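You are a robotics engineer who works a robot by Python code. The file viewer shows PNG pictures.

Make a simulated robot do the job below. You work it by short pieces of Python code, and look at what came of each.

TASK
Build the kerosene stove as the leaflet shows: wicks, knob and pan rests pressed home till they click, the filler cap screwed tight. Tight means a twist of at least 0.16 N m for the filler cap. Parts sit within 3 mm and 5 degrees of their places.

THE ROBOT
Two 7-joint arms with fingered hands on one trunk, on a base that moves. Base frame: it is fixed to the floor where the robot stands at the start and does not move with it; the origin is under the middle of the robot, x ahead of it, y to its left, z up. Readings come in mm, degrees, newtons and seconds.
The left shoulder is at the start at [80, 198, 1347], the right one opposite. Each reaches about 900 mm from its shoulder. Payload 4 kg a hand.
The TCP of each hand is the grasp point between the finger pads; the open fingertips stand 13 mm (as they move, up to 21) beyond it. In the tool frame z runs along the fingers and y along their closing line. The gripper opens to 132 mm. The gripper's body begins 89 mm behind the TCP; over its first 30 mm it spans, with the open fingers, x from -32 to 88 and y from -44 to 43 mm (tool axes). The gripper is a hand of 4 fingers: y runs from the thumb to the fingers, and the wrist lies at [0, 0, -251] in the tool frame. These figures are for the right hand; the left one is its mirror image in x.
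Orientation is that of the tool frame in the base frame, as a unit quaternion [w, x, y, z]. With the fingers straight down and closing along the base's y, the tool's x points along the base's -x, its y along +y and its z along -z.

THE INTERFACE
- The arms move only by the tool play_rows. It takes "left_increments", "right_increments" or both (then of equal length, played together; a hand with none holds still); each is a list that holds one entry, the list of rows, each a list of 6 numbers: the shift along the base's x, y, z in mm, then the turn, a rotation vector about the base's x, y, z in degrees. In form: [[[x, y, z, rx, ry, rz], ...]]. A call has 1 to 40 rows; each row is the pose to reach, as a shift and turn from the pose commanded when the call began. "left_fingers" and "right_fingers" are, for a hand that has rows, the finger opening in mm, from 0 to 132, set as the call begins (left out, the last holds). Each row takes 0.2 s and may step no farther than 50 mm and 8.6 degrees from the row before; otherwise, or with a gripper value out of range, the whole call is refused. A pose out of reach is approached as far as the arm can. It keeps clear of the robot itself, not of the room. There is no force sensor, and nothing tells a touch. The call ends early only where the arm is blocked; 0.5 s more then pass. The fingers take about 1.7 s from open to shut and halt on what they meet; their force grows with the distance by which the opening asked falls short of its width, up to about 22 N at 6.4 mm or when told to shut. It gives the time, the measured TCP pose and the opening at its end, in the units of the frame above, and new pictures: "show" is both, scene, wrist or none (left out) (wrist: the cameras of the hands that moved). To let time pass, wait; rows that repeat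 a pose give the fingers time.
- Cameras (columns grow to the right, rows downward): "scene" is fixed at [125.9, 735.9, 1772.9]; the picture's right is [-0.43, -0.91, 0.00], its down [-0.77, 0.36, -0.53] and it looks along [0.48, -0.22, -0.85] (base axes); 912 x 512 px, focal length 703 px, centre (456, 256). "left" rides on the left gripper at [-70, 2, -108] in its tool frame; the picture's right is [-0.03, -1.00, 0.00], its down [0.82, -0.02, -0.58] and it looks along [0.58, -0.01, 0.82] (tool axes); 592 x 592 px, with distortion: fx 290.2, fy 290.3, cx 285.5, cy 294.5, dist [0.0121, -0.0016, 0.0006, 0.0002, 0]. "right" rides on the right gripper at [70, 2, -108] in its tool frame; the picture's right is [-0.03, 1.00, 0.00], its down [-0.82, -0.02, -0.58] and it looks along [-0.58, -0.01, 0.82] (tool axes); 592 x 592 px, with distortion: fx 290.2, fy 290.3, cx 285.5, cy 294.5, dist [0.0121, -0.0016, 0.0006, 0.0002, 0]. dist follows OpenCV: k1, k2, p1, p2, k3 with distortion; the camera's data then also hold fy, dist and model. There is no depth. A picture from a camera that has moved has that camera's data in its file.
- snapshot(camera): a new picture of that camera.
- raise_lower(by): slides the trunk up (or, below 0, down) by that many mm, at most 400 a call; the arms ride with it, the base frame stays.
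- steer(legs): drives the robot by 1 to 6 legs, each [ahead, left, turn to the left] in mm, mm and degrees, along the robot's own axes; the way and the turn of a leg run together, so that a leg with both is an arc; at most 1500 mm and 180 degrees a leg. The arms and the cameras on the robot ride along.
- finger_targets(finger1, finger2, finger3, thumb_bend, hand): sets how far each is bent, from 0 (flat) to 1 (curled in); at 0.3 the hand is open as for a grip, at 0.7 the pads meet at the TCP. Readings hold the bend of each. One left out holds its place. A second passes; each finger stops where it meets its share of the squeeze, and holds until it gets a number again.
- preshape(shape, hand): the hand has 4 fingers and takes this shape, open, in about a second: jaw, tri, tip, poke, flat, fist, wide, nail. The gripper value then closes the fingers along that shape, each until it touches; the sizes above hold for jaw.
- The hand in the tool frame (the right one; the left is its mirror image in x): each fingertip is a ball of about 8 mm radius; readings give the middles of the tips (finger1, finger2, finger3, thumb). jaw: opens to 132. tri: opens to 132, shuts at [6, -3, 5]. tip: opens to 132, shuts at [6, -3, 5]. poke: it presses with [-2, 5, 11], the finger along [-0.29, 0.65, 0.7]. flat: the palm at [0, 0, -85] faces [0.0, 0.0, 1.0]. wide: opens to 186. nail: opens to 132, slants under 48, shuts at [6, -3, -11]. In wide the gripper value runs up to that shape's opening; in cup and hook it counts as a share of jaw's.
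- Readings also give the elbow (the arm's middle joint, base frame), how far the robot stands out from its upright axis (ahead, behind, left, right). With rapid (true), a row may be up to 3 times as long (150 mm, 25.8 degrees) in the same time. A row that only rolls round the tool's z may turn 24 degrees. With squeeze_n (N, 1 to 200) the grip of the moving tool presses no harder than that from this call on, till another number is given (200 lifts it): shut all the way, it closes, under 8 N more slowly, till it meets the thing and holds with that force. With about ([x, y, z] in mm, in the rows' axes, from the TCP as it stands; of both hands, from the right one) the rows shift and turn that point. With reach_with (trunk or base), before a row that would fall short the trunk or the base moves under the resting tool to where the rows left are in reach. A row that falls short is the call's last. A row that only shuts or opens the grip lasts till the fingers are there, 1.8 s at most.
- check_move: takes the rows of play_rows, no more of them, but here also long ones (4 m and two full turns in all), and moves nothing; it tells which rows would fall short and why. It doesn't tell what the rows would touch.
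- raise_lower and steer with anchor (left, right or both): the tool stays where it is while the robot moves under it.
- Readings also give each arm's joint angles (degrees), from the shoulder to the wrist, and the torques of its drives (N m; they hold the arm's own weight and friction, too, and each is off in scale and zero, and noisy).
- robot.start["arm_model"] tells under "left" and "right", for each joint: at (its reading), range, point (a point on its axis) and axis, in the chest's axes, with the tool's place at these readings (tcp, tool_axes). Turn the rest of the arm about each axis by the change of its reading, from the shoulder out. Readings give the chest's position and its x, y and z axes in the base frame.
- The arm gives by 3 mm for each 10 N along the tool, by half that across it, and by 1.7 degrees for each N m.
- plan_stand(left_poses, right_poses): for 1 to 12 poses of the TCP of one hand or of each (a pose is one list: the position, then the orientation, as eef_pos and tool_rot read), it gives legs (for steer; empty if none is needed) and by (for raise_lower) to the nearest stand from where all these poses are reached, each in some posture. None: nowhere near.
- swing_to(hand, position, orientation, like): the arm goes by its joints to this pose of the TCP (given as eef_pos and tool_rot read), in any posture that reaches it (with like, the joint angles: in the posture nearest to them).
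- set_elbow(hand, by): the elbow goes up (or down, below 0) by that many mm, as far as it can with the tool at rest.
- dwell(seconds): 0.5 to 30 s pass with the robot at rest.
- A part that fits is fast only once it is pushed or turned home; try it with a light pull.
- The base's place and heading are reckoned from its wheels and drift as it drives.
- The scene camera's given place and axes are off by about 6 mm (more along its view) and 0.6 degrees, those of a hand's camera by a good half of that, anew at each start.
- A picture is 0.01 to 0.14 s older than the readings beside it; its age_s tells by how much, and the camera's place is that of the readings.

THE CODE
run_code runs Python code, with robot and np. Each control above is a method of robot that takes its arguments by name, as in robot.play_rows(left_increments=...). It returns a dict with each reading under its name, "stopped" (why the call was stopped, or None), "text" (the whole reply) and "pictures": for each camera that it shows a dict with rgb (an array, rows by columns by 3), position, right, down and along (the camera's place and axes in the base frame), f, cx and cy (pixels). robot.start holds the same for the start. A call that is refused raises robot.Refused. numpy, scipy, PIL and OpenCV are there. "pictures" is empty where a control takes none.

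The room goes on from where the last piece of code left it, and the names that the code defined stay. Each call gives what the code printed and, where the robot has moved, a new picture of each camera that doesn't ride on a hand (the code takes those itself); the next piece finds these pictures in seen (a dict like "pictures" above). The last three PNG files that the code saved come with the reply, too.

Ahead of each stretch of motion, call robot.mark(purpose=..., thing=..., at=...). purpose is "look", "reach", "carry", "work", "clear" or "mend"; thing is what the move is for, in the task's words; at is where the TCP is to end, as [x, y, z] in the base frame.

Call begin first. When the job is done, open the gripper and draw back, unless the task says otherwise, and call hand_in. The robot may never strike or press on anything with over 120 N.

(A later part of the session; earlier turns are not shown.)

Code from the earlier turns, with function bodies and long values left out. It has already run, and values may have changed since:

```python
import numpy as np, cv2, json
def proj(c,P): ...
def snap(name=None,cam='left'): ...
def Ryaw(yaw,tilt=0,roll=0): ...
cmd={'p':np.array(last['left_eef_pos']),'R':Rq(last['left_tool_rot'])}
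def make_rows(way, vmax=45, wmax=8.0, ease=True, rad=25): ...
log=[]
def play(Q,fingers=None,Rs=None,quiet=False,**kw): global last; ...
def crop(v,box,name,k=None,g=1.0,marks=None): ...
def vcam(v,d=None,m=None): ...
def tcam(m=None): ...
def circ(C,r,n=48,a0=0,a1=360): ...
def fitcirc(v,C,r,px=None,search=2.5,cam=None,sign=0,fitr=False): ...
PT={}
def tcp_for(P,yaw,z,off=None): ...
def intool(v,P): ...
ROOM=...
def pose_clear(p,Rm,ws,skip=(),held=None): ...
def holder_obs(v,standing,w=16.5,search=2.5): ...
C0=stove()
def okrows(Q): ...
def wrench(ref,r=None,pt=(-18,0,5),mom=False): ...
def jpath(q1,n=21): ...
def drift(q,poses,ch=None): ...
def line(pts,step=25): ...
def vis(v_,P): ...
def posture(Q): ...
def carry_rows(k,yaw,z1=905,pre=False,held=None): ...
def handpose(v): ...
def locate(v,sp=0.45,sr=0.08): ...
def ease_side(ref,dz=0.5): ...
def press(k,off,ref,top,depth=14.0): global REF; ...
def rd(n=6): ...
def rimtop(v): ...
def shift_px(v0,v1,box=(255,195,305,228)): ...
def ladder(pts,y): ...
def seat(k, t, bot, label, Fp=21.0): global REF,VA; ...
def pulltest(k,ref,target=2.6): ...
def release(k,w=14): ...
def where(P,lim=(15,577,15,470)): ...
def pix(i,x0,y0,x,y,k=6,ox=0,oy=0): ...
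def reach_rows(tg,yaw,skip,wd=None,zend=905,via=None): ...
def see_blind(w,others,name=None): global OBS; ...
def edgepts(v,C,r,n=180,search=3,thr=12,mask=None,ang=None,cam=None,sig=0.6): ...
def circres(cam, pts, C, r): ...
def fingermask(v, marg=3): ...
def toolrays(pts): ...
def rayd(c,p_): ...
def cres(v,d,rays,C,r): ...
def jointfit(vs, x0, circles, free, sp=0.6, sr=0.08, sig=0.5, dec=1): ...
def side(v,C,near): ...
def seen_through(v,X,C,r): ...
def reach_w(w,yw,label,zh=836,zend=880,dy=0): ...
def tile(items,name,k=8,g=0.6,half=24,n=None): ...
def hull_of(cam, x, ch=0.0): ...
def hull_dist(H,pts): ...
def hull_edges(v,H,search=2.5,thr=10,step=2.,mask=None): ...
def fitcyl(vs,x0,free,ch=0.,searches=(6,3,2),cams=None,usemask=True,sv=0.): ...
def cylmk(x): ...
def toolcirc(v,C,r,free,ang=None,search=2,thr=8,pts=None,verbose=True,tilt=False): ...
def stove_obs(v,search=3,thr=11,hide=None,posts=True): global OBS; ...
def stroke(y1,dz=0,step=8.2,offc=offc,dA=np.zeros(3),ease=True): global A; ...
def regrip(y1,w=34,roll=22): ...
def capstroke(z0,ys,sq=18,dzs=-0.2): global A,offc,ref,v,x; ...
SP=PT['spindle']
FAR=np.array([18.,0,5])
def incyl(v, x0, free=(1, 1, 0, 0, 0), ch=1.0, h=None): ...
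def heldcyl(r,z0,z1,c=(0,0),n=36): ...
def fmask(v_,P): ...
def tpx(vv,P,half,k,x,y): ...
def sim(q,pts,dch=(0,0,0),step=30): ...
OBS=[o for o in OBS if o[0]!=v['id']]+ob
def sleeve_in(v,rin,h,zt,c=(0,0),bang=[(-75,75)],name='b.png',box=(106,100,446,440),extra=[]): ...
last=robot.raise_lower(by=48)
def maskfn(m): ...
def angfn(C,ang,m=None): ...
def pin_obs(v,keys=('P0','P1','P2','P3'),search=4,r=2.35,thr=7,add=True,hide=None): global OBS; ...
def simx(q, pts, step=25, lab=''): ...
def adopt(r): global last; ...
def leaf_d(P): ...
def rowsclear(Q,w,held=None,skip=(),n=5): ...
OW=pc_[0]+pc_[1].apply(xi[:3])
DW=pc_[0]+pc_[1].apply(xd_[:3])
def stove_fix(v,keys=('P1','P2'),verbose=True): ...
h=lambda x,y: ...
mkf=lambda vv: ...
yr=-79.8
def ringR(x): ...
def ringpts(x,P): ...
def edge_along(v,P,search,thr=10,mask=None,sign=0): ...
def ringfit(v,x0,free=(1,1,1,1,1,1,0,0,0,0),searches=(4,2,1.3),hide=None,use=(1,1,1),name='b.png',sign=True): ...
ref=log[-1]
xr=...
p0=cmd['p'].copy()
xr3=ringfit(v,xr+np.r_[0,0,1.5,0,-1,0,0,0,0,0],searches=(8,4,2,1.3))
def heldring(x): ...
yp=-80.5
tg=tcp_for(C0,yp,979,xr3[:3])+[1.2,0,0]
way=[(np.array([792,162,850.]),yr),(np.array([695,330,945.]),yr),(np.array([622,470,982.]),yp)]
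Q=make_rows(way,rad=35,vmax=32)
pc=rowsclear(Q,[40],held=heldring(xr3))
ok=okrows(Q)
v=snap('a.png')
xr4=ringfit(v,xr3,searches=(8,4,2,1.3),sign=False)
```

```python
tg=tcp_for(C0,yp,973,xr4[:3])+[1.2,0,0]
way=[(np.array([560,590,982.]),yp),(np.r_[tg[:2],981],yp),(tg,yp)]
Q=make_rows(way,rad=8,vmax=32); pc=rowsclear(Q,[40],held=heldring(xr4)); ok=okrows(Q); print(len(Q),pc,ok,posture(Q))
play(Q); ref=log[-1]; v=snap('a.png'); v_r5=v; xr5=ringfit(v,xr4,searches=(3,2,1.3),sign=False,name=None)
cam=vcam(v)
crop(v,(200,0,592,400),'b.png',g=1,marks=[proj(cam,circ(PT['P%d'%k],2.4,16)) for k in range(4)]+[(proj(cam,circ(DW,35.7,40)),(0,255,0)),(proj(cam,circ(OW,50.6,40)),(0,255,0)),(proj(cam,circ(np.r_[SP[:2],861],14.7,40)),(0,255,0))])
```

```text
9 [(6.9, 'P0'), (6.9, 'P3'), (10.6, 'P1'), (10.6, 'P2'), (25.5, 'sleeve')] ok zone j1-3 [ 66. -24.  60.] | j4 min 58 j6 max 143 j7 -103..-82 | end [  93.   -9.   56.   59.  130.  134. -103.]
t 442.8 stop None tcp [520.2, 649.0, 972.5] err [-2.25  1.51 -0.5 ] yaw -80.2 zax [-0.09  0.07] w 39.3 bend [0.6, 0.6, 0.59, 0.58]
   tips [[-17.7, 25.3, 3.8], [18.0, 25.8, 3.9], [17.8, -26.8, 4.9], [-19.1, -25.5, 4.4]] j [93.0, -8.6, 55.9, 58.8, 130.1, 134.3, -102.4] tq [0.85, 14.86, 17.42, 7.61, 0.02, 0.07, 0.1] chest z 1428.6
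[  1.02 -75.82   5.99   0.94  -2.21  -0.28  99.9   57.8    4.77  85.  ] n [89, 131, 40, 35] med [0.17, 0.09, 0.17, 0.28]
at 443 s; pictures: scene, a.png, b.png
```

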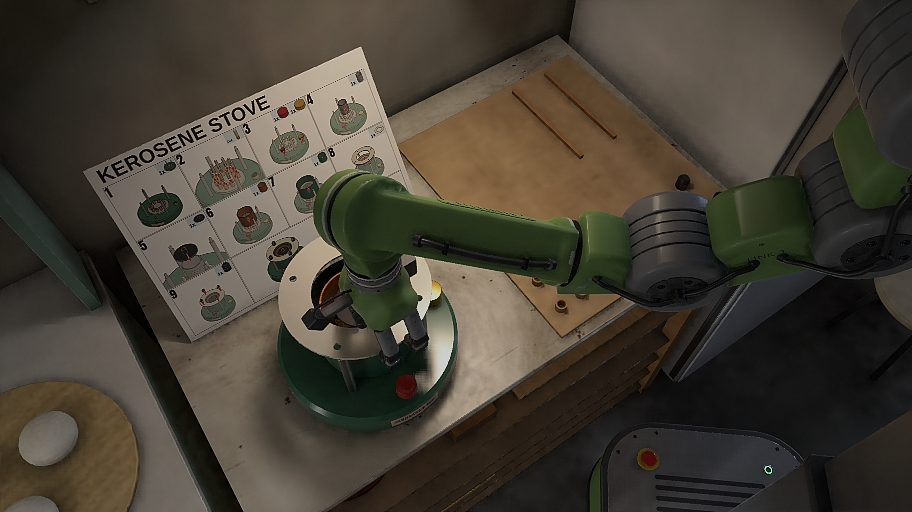

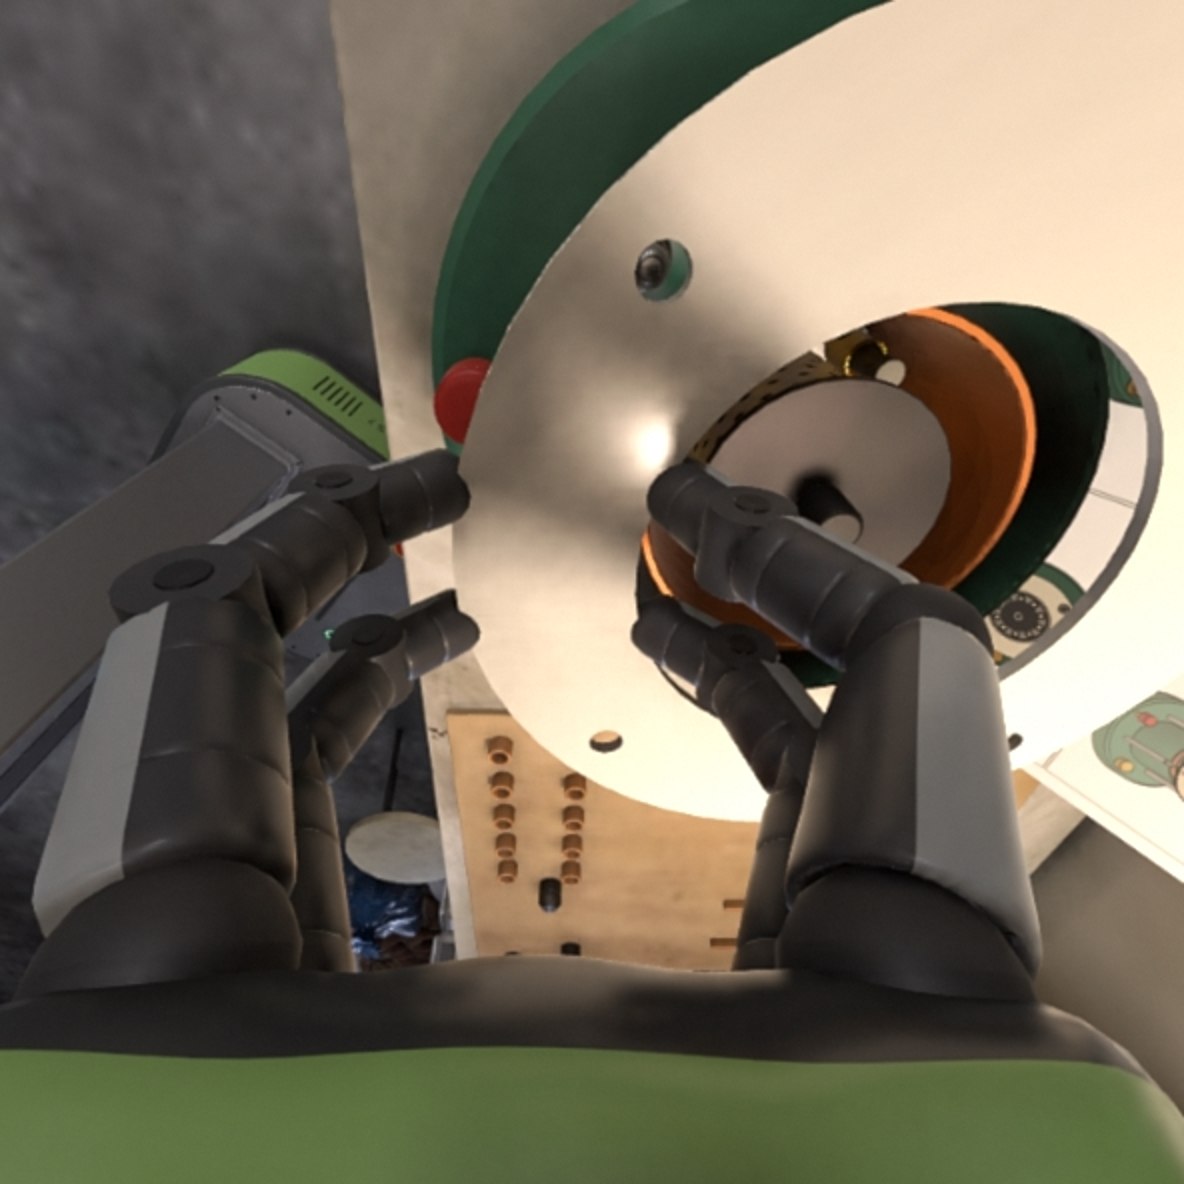

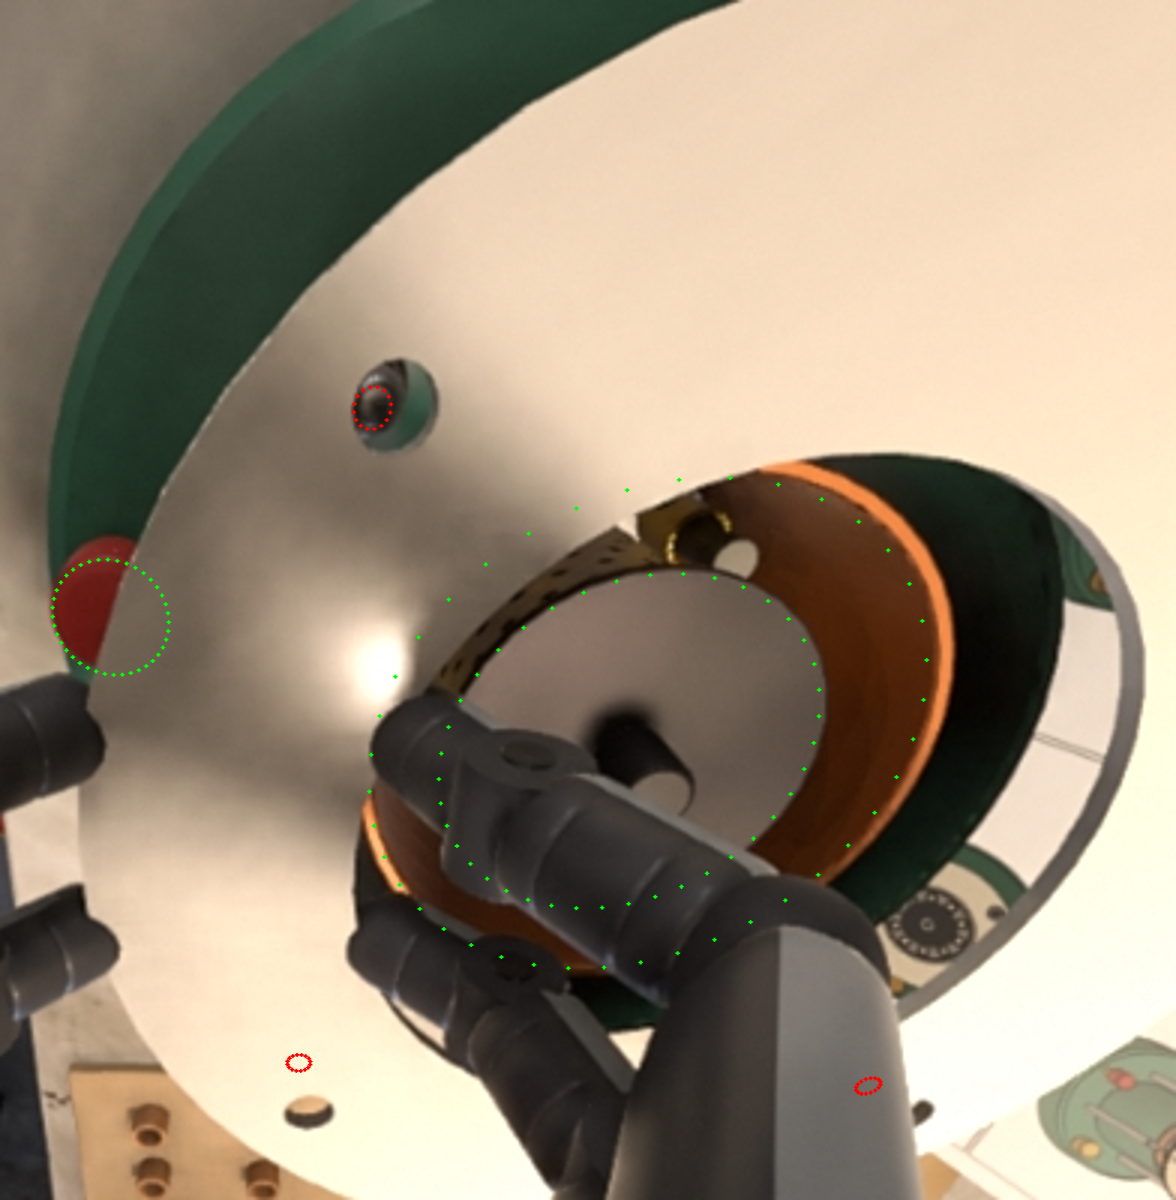

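```python
hide=np.zeros((592,592),np.uint8); tc=tcam()
cv2.fillPoly(hide,[np.int32(np.clip(proj(tc,ringpts(xr5,circ([0,0,0],101,120))),-3000,3000))],1); cv2.fillPoly(hide,[np.int32(proj(tc,ringpts(xr5,circ([0,0,2],54,120))))],0); hm=hide|fingermask(v,2)
OBS=[o for o in OBS if o[0]!=v['id']]; mk=[]
for i in range(10):
    c,rr,P,scv=fitcirc(v,PT['h%d'%i],6.3,search=2,sign=1); d_=c-proj(vcam(v),PT['h%d'%i])[0]; print(i,d_.round(1),round(scv,1),end=' | '); mk.append(P)
    if scv>6: OBS.append((v['id'],'h%d'%i,c,.8))
c,rr,P,scv=fitcirc(v,PT['P1'],2.35,search=2); print('pin',c-proj(vcam(v),PT['P1'])[0],scv)
Ed=edgepts(v,DW,35.7,search=2.5,mask=maskfn(hm)); Ek=edgepts(v,np.r_[SP[:2],860.6],15,search=2.5,mask=angfn(SP,[(150,260)],hm))
crop(v,(310,114,354,158),'a.png',g=.7,marks=[P[::3],(proj(vcam(v),circ(PT['P1']-[0,0,2.5],4,24)),(0,255,0))]); crop(v,(206,150,496,460),'b.png',g=.9,marks=mk+[Ed,Ek])
print(); print([ (ringpts(xr5,np.array([85*np.cos(a),85*np.sin(a),4]))).round(1) for a in np.radians([135,45,-45,-135])]); print([intool(v,PT[k]).round(1) for k in ('P1','P2','P3','P0')])
```

```text
0 [ 0.4 -1. ] 24.4 | 1 [ 0.6 -0.9] 20.2 | 2 [ 0.4 -1.1] 18.7 | 3 [ 0.5 -1.1] 14.4 | 4 [ 0.7 -0.9] 15.5 | 5 [ 1.8 -2.4] 0.7 | 6 [ 0.6 -0.9] 20.0 | 7 [ 0.3 -1. ] 18.3 | 8 [ 0.6 -1.1] 14.1 | 9 [ 0.7 -0.8] 15.3 | pin [-0.58 -1.6 ] 9.304689086345917

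[array([-60.1, -16.6,   7.4]), array([ 60.1, -14.6,   7.9]), array([  62.1, -134.7,   12.6]), array([ -58.1, -136.7,   12.1])]
[array([-58.3, -15.9,  18.7]), array([ 61.7, -13.6,  18.4]), array([  64.2, -133.6,   18.3]), array([ -55.9, -136. ,   18.6])]
at 443 s; pictures: a.png, b.png
```

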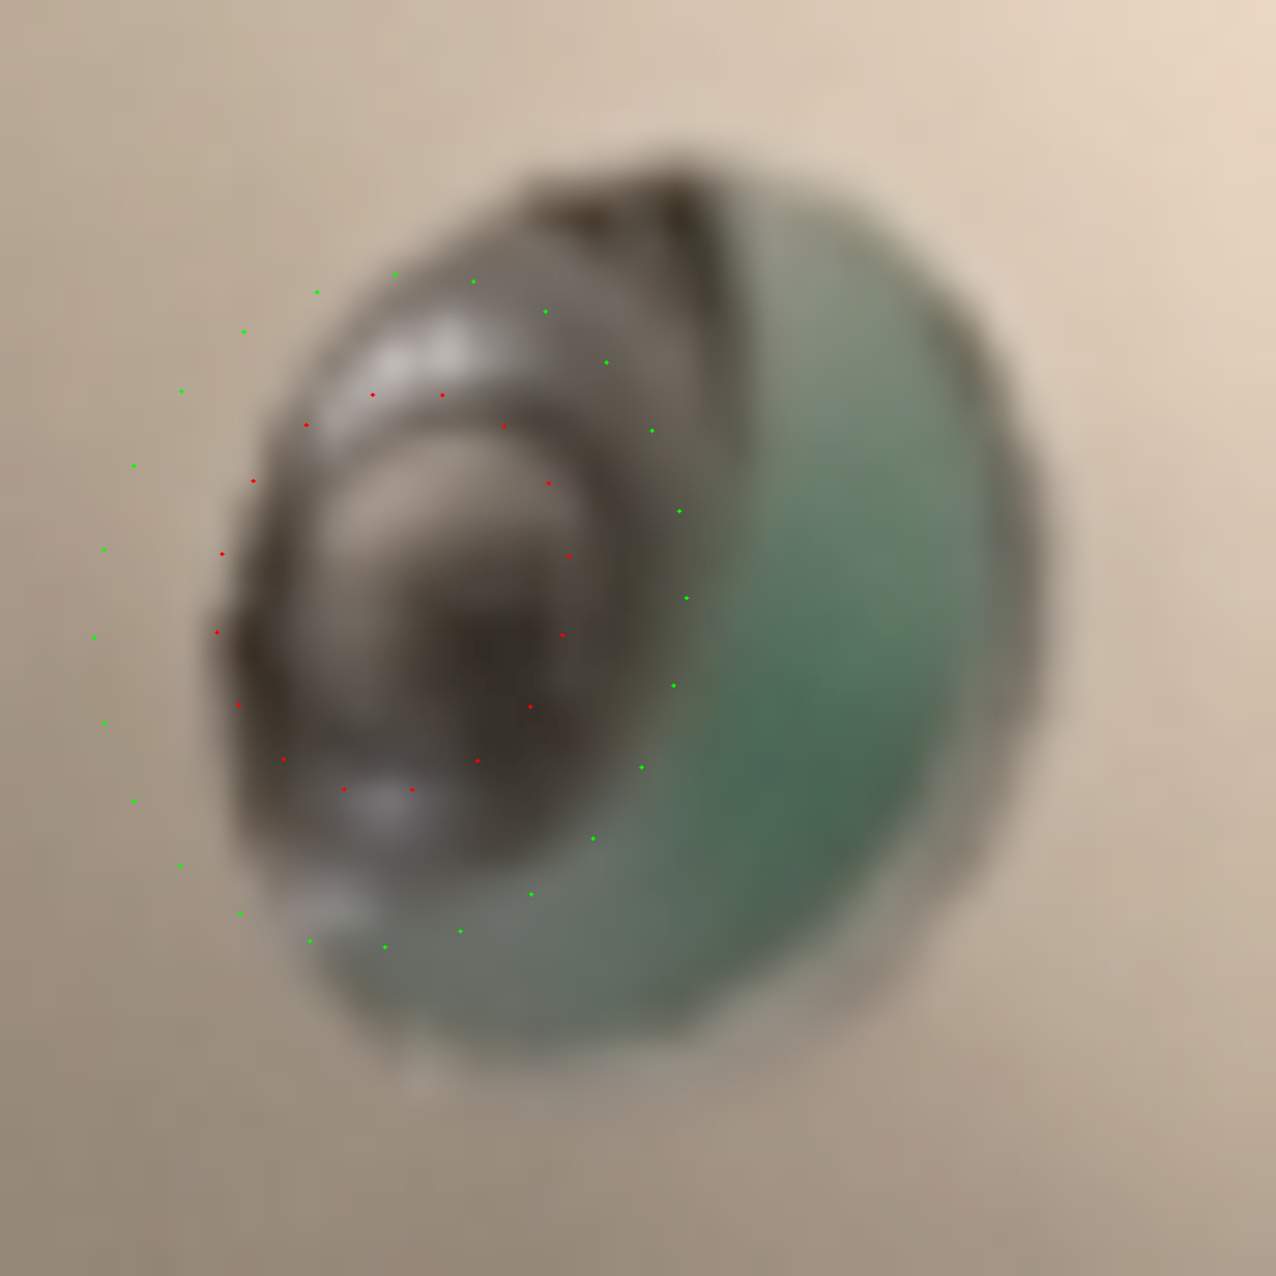

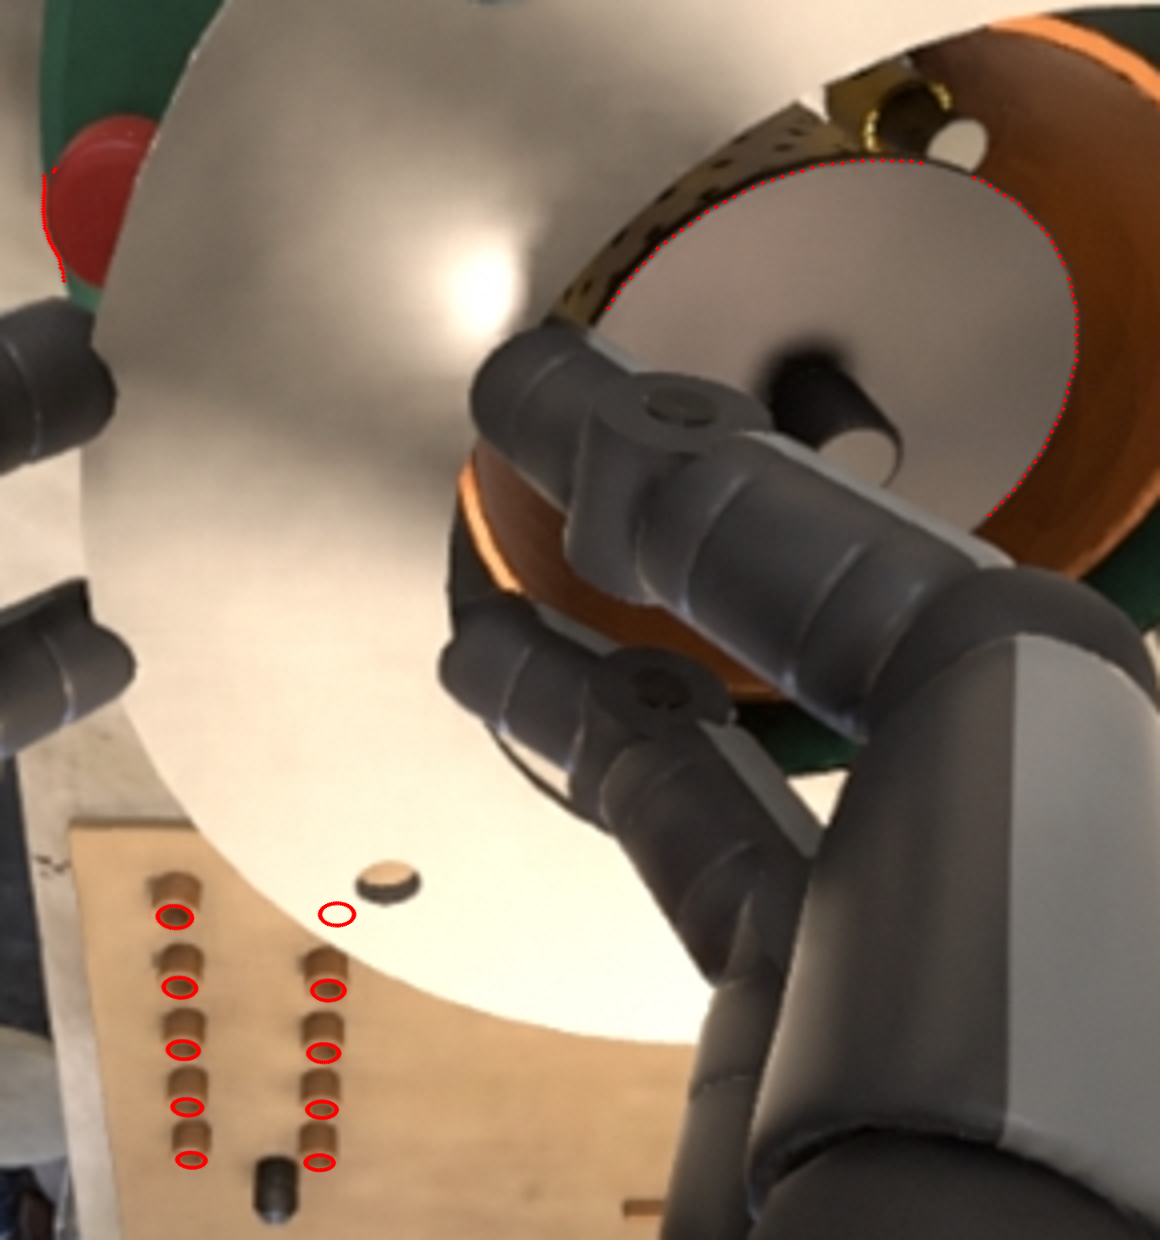

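```python
p=cmd['p']+Ryaw(yp).apply([1.2,0.8,0]); xr_=xr5
for rows in ([-3,-8,-10.5],[-14,-17]):
    play(ladder([p+[0,0,dz] for dz in rows],yp),quiet=True); W=wrench(ref,pt=(0,-40,5)); print(rows[-1],last['left_eef_pos'],W)
    v=snap('a.png'); xr_=ringfit(v,xr_,searches=(4,2,1.3),sign=False,name=None,use=(1,1,0),free=(1,1,1,0,1,1,0,0,0,0))
    if xr_[4]>-1.5 or abs(xr_[5])>1 or W[2]>3: break
crop(v,(280,100,560,400),'b.png',g=.9)
```

```text
-10.5 [519.7, 646.1, 962.6] [-0.52 -0.44  0.33]
[  1.14 -75.82   6.06   0.94  -2.31  -0.37  99.9   57.8    4.77  85.  ] n [82, 134, 0, 0] med [0.18, 0.09]
-17 [520.6, 647.0, 955.3] [-0.09 -0.41  1.24]
[  1.26 -75.81   6.14   0.94  -2.38  -0.32  99.9   57.8    4.77  85.  ] n [83, 135, 0, 0] med [0.18, 0.1]
at 445 s; pictures: scene, a.png, b.png
```

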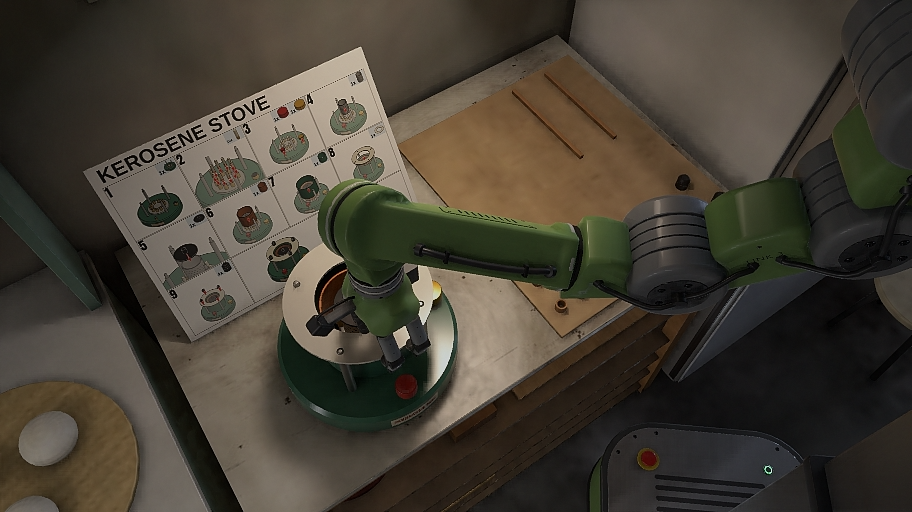

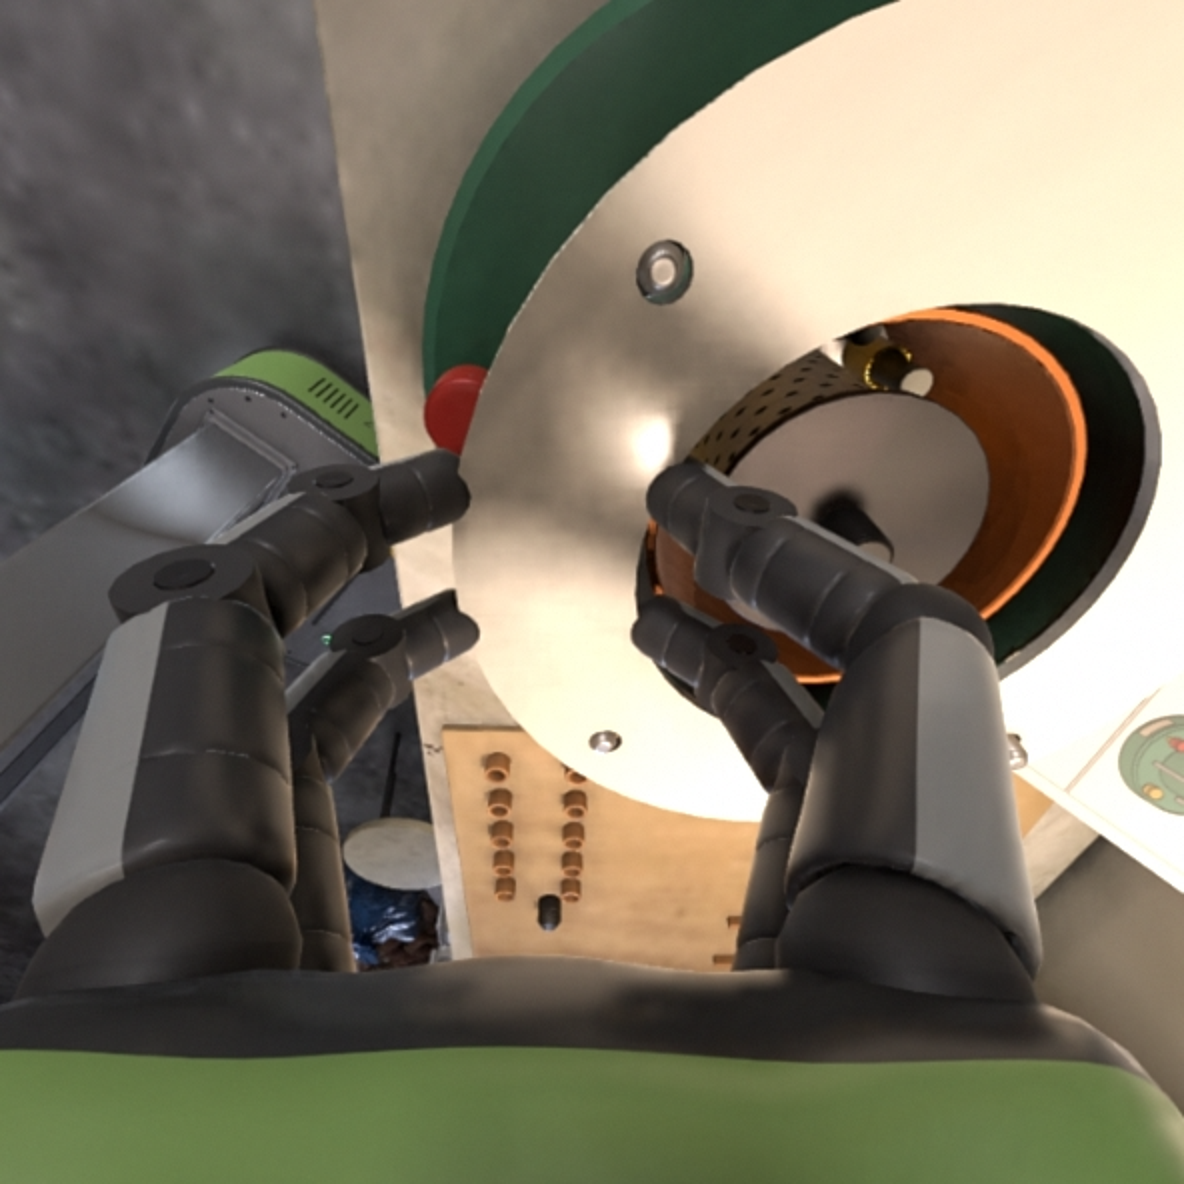

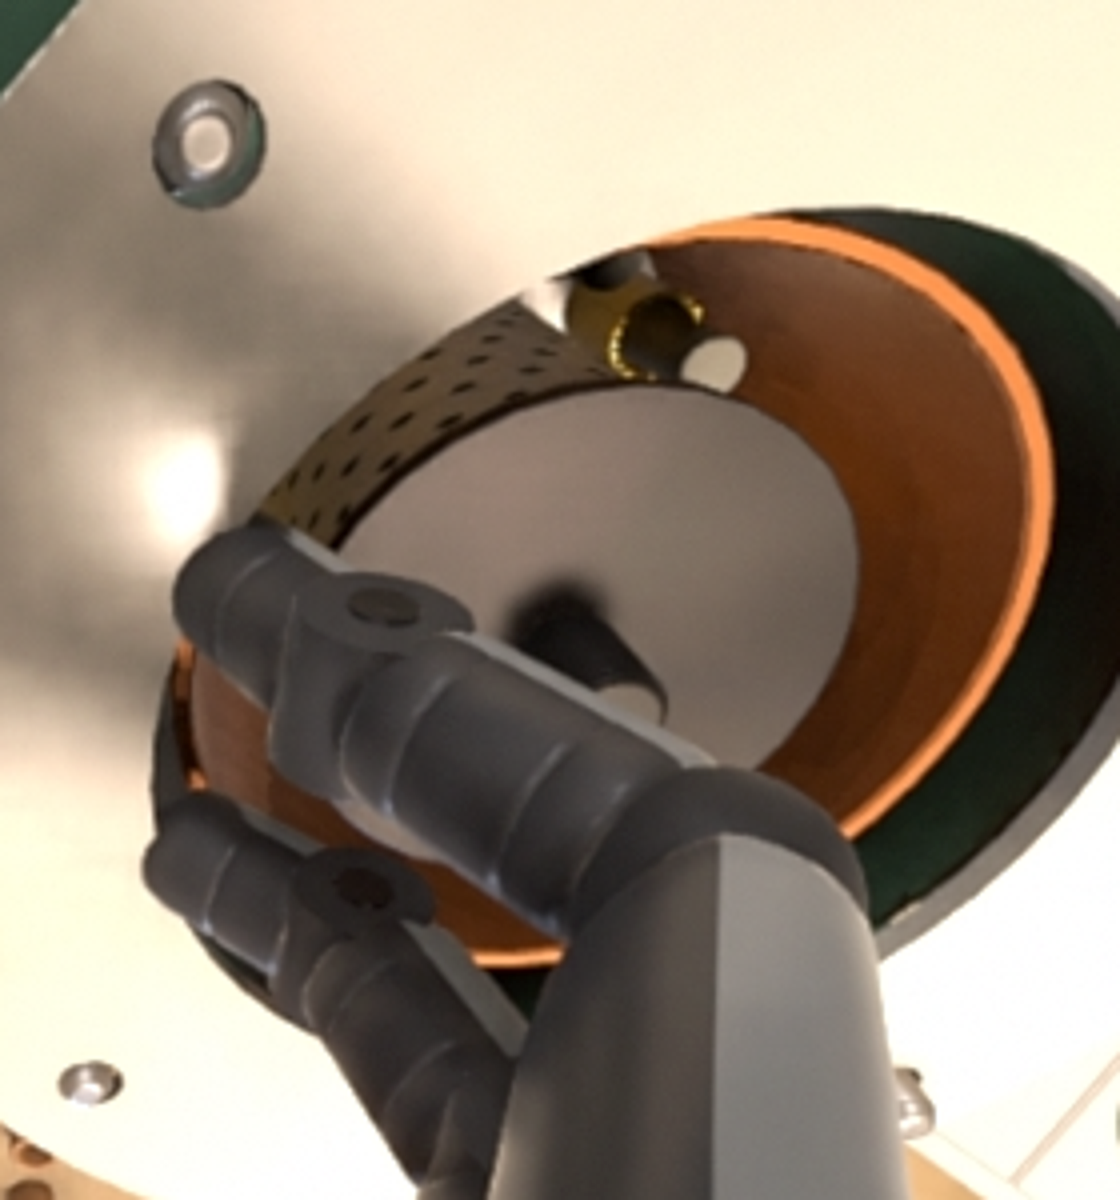

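```python
play(ladder([p+[0,0,-21.5],p+[0,0,-25]],yp),quiet=True); W=wrench(ref,pt=(0,-40,5)); print(last['left_eef_pos'],W)
v=snap(); xr_=ringfit(v,xr_+np.r_[0,0,-1.5,0,1.4,0,0,0,0,0],searches=(6,3,1.3),sign=False,name=None,use=(1,1,0),free=(1,1,1,0,1,1,0,0,0,0))
robot.mark(purpose='clear',thing='the top ring',at=list(map(float,cmd['p']+[0,0,35])))
play(ladder([cmd['p']],yp),fingers=53,quiet=True)
v=snap('a.png'); v_r8=v; xr8=ringfit(v,np.r_[1.2,-75.8,5.3,.94,0,0],searches=(6,3,1.3),sign=False,use=(1,1,0),free=(1,1,1,0,1,1,0,0,0,0)); print(last['left_eef_pos'])
```

```text
[520.5, 647.4, 948.4] [-0.42 -0.11  1.71]
[  1.34 -75.74   4.5    0.94  -1.16  -0.07  99.9   57.8    4.77  85.  ] n [81, 123, 0, 0] med [0.13, 0.09]
[  0.79 -75.04   4.74   0.94  -0.13  -0.01  99.9   57.8    4.77  85.  ] n [96, 181, 0, 0] med [0.14, 0.11]
[520.6, 647.6, 947.0]
at 447 s; pictures: scene, a.png, b.png
```

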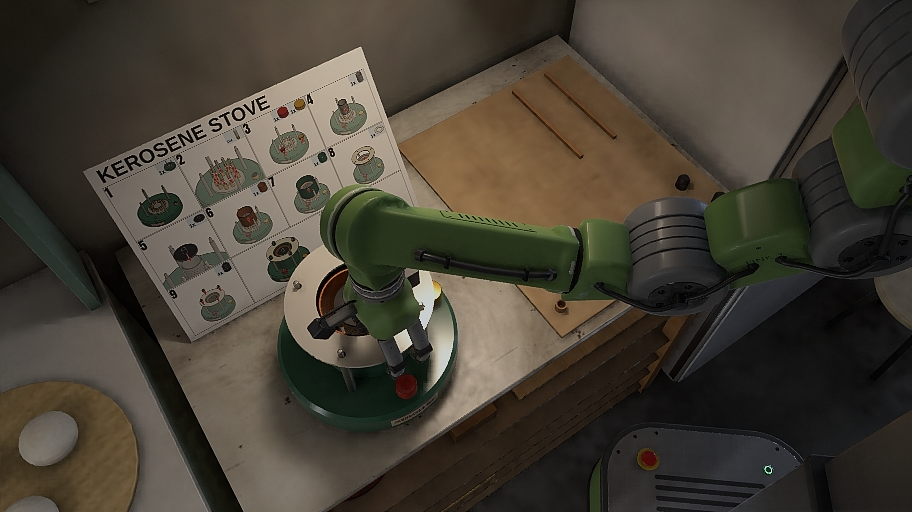

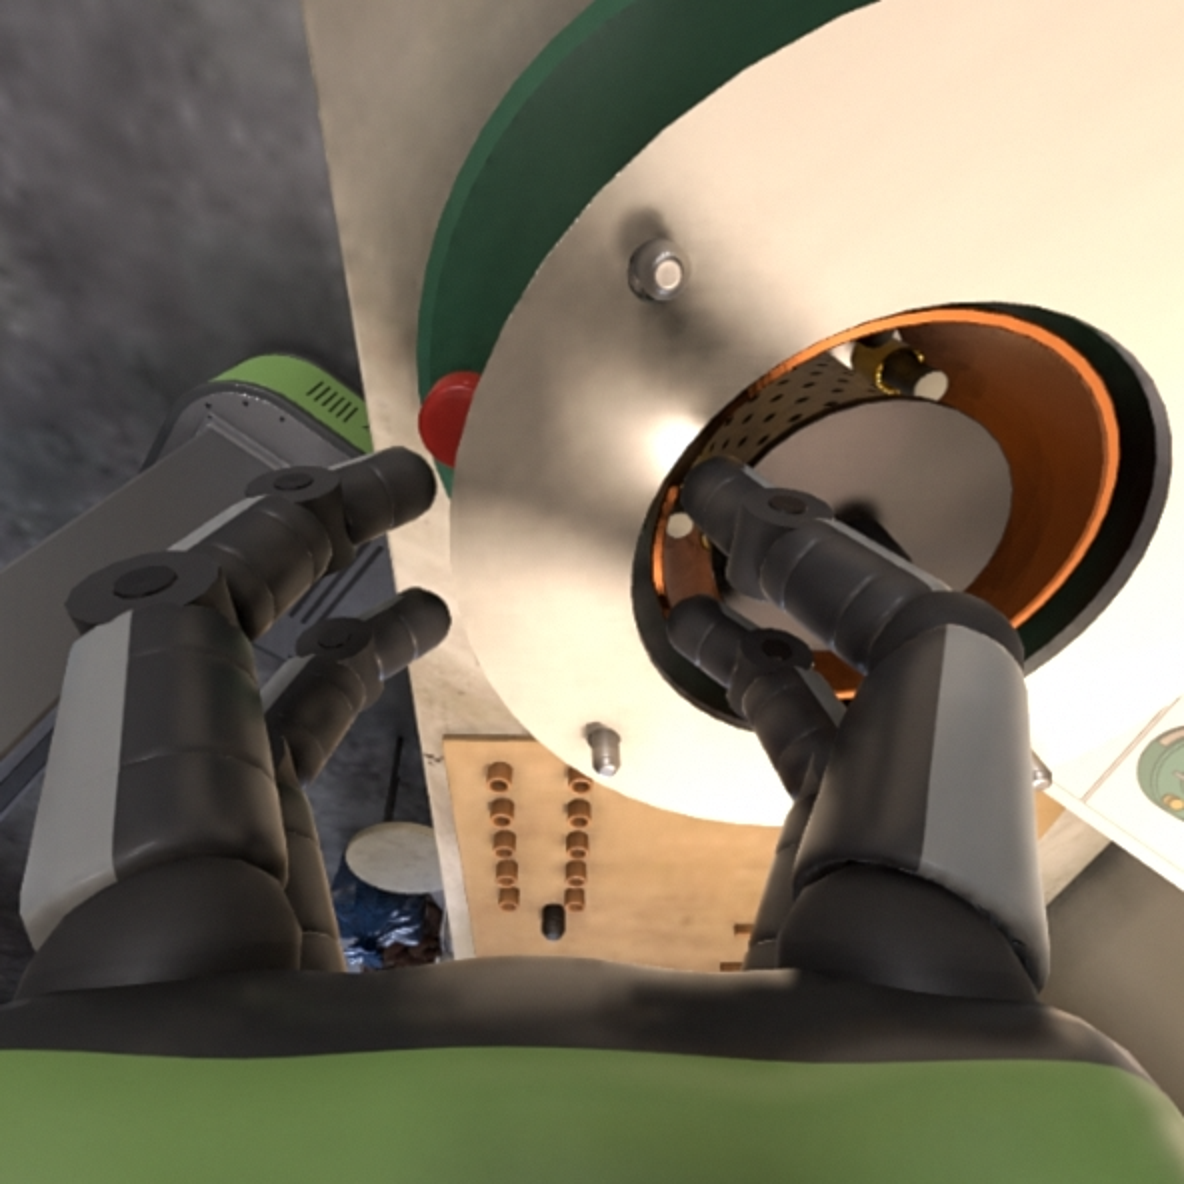

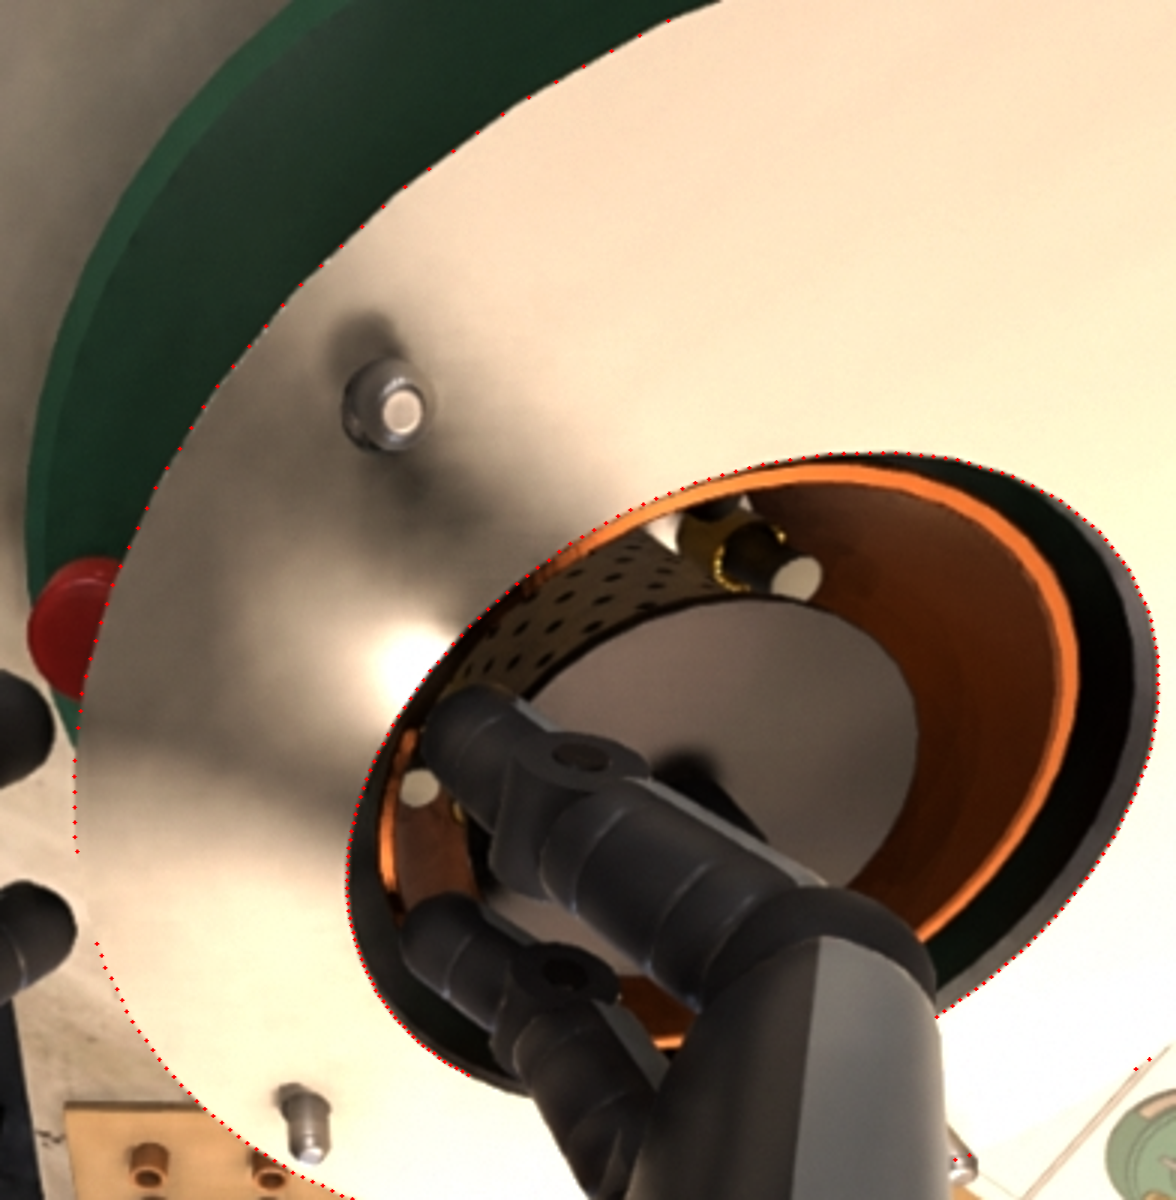

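```python
p0=cmd['p'].copy(); ROOM['ring']=(C0,100.5,943); ROOM.pop('sleeve',None); y=yp
play(ladder([p0+[0,0,10],p0+[0,0,24],p0+[0,0,30]],y),quiet=True); v=snap('b.png'); v_r9=v
for n_ in ('rest0','rest1','rest2','rest3'):
    print(n_,[(y_,pose_clear(tcp_for(PT[n_],y_,804.5,FAR),Ryaw(y_),[36,10],skip=(n_,'board','table','disc','discknob'))[0]) for y_ in (-110,-80,-50,-20,10)])
tg=tcp_for(PT['rest0'],y,838,FAR)+[1,0,0]
way=[(np.array([590,570,979.]),y),(np.array([655,470,950.]),y),(np.r_[tg[:2],880],y),(tg,y)]
Q=make_rows(way,rad=30); pc=rowsclear(Q,[53,36]); ok=okrows(Q); print(len(Q),pc,ok,posture(Q))
```

```text
rest0 [(-110, (33.1, 'hw5')), (-80, (26.5, 'hw5')), (-50, (16.4, 'hw5')), (-20, (18.6, 'hw5')), (10, (27.0, 'hw6'))]
rest1 [(-110, (-4.5, 'hw9')), (-80, (-8.0, 'hw9')), (-50, (-5.4, 'hw4')), (-20, (-7.2, 'hw9')), (10, (-8.0, 'hw4'))]
rest2 [(-110, (32.4, 'rest3')), (-80, (14.3, 'rest3')), (-50, (10.2, 'rest3')), (-20, (-2.3, 'rest3')), (10, (7.0, 'rest3'))]
rest3 [(-110, (-2.1, 'rest2')), (-80, (7.9, 'rest2')), (-50, (10.2, 'rest2')), (-20, (24.8, 'rest2')), (10, (42.9, 'rest2'))]
10 [(10.1, 'P2'), (14.5, 'ring'), (18.7, 'rest0'), (27.3, 'dknob'), (33.4, 'P3')] ok zone j1-3 [ 52. -12.  34.] | j4 min 60 j6 max 138 j7 -101..-48 | end [ 52. -11.  32.  70. 144. 111. -48.]
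at 448 s; pictures: scene, b.png
```

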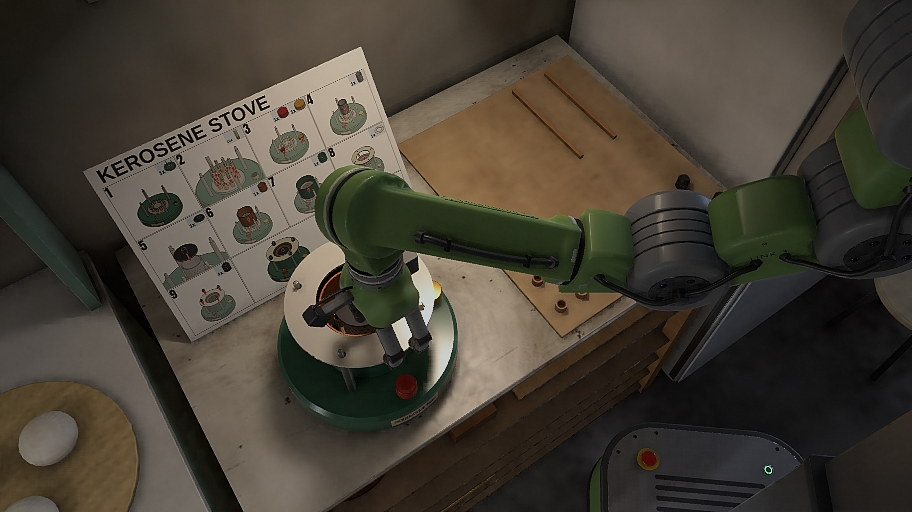

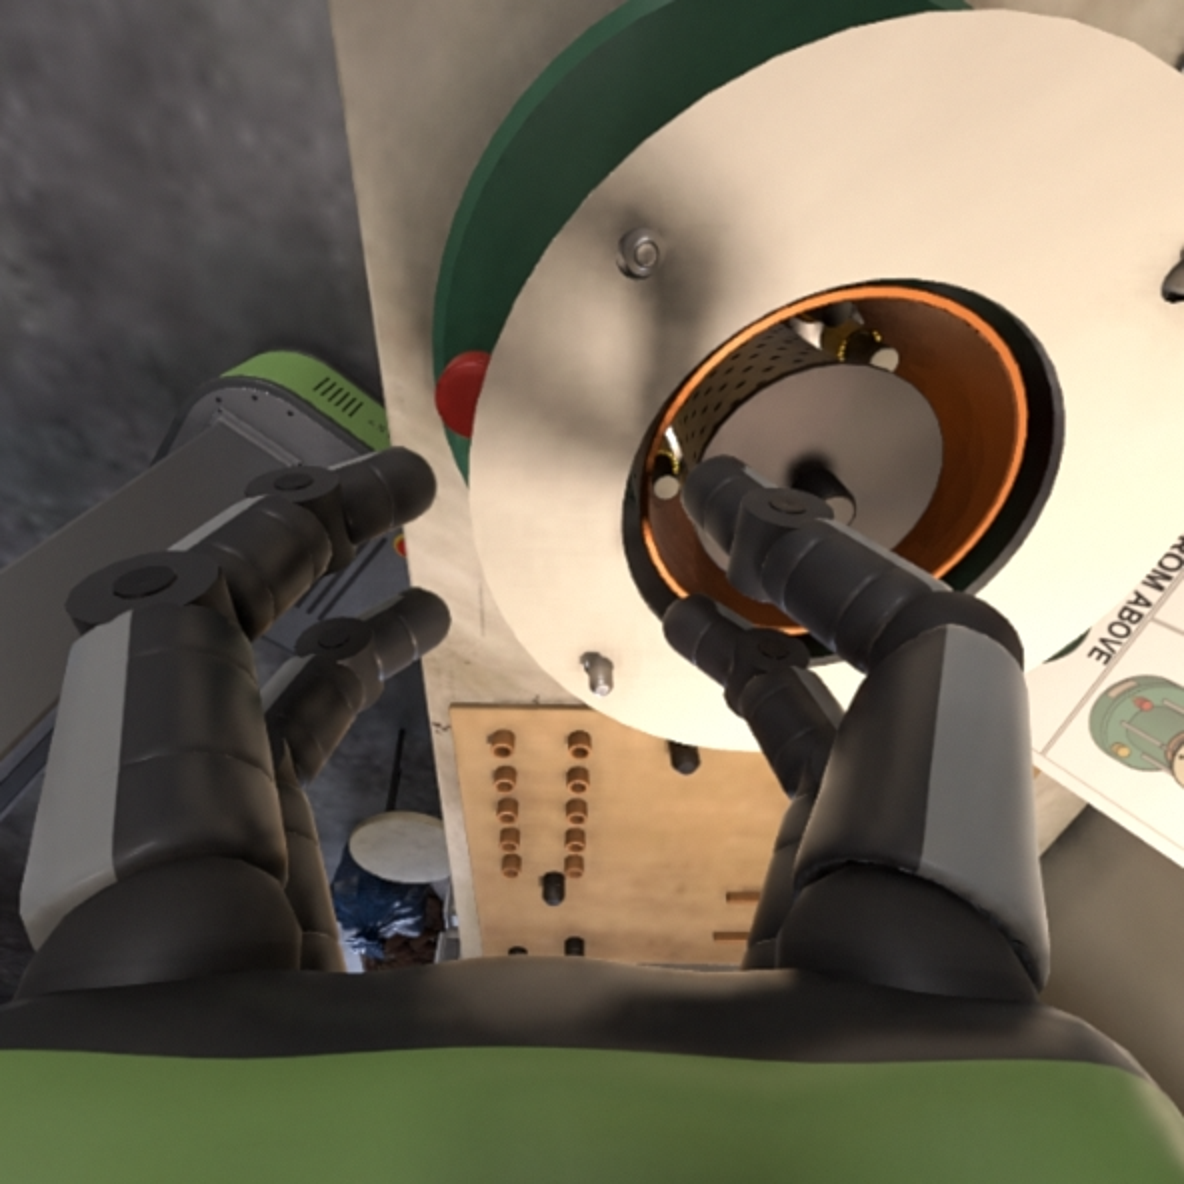

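```python
robot.mark(purpose='reach',thing='the first pan rest',at=list(map(float,np.r_[tg[:2],805])))
play(Q,fingers=36); v=snap('a.png'); v_p0=v
def rest_hull(cam,x,tool=False):
    # x: centre x,y and z of the bottom; up is -z in the tool frame
    s=-1 if tool else 1; X=np.vstack([circ([x[0],x[1],x[2]+s*h_],r_,48) for h_,r_ in RP]); P=proj(cam,X)
    from scipy.spatial import ConvexHull
    return P[ConvexHull(P).vertices]
RP=[(0,10.5),(18.6,10.5),(24,6.8)]
ob,mk=holder_obs(v,[],36,3); OBS=[o for o in OBS if o[0]!=v['id']]+ob; locate(v)
c_=intool(v,PT['rest0']); print(c_)
xt,E=toolcirc(v,c_,6.8,[1,1,0,0],search=3,thr=4); xb,E2=toolcirc(v,c_+[0,0,24],10.5,[1,1,0,0],ang=[(115,245)],search=3)
crop(v,(246,240,316,316),'b.png',g=.5,marks=[E,E2,(rest_hull(tcam(),np.r_[xb[:3]],True),(0,255,0))])
```

```text
t 450.1 stop None tcp [661.7, 404.4, 838.6] err [-0.23  0.55  0.6 ] yaw -80.7 zax [-0.09  0.07] w 35.1 bend [0.59, 0.59, 0.59, 0.59]
   tips [[-18.3, 26.0, 4.9], [17.8, 26.2, 5.3], [18.0, -25.7, 5.4], [-18.8, -25.5, 6.2]] j [52.2, -11.9, 32.5, 70.7, 143.8, 111.2, -48.3] tq [1.31, 9.38, 13.0, 6.61, -0.08, -0.01, 0.11] chest z 1427.9
locate [-1.24  0.36  0.41 -0.    0.04 -0.04] [('h0', [-0.2, -0.0])] pose-cmd [0.74 0.6  1.  ]
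[18.36  1.7  28.58]
[18.31  1.56 28.58  6.8   0.    0.  ] n 174 med 0.65
[18.26  1.12 52.58 10.5   0.    0.  ] n 65 med 0.12
at 450 s; pictures: scene, a.png, b.png
```

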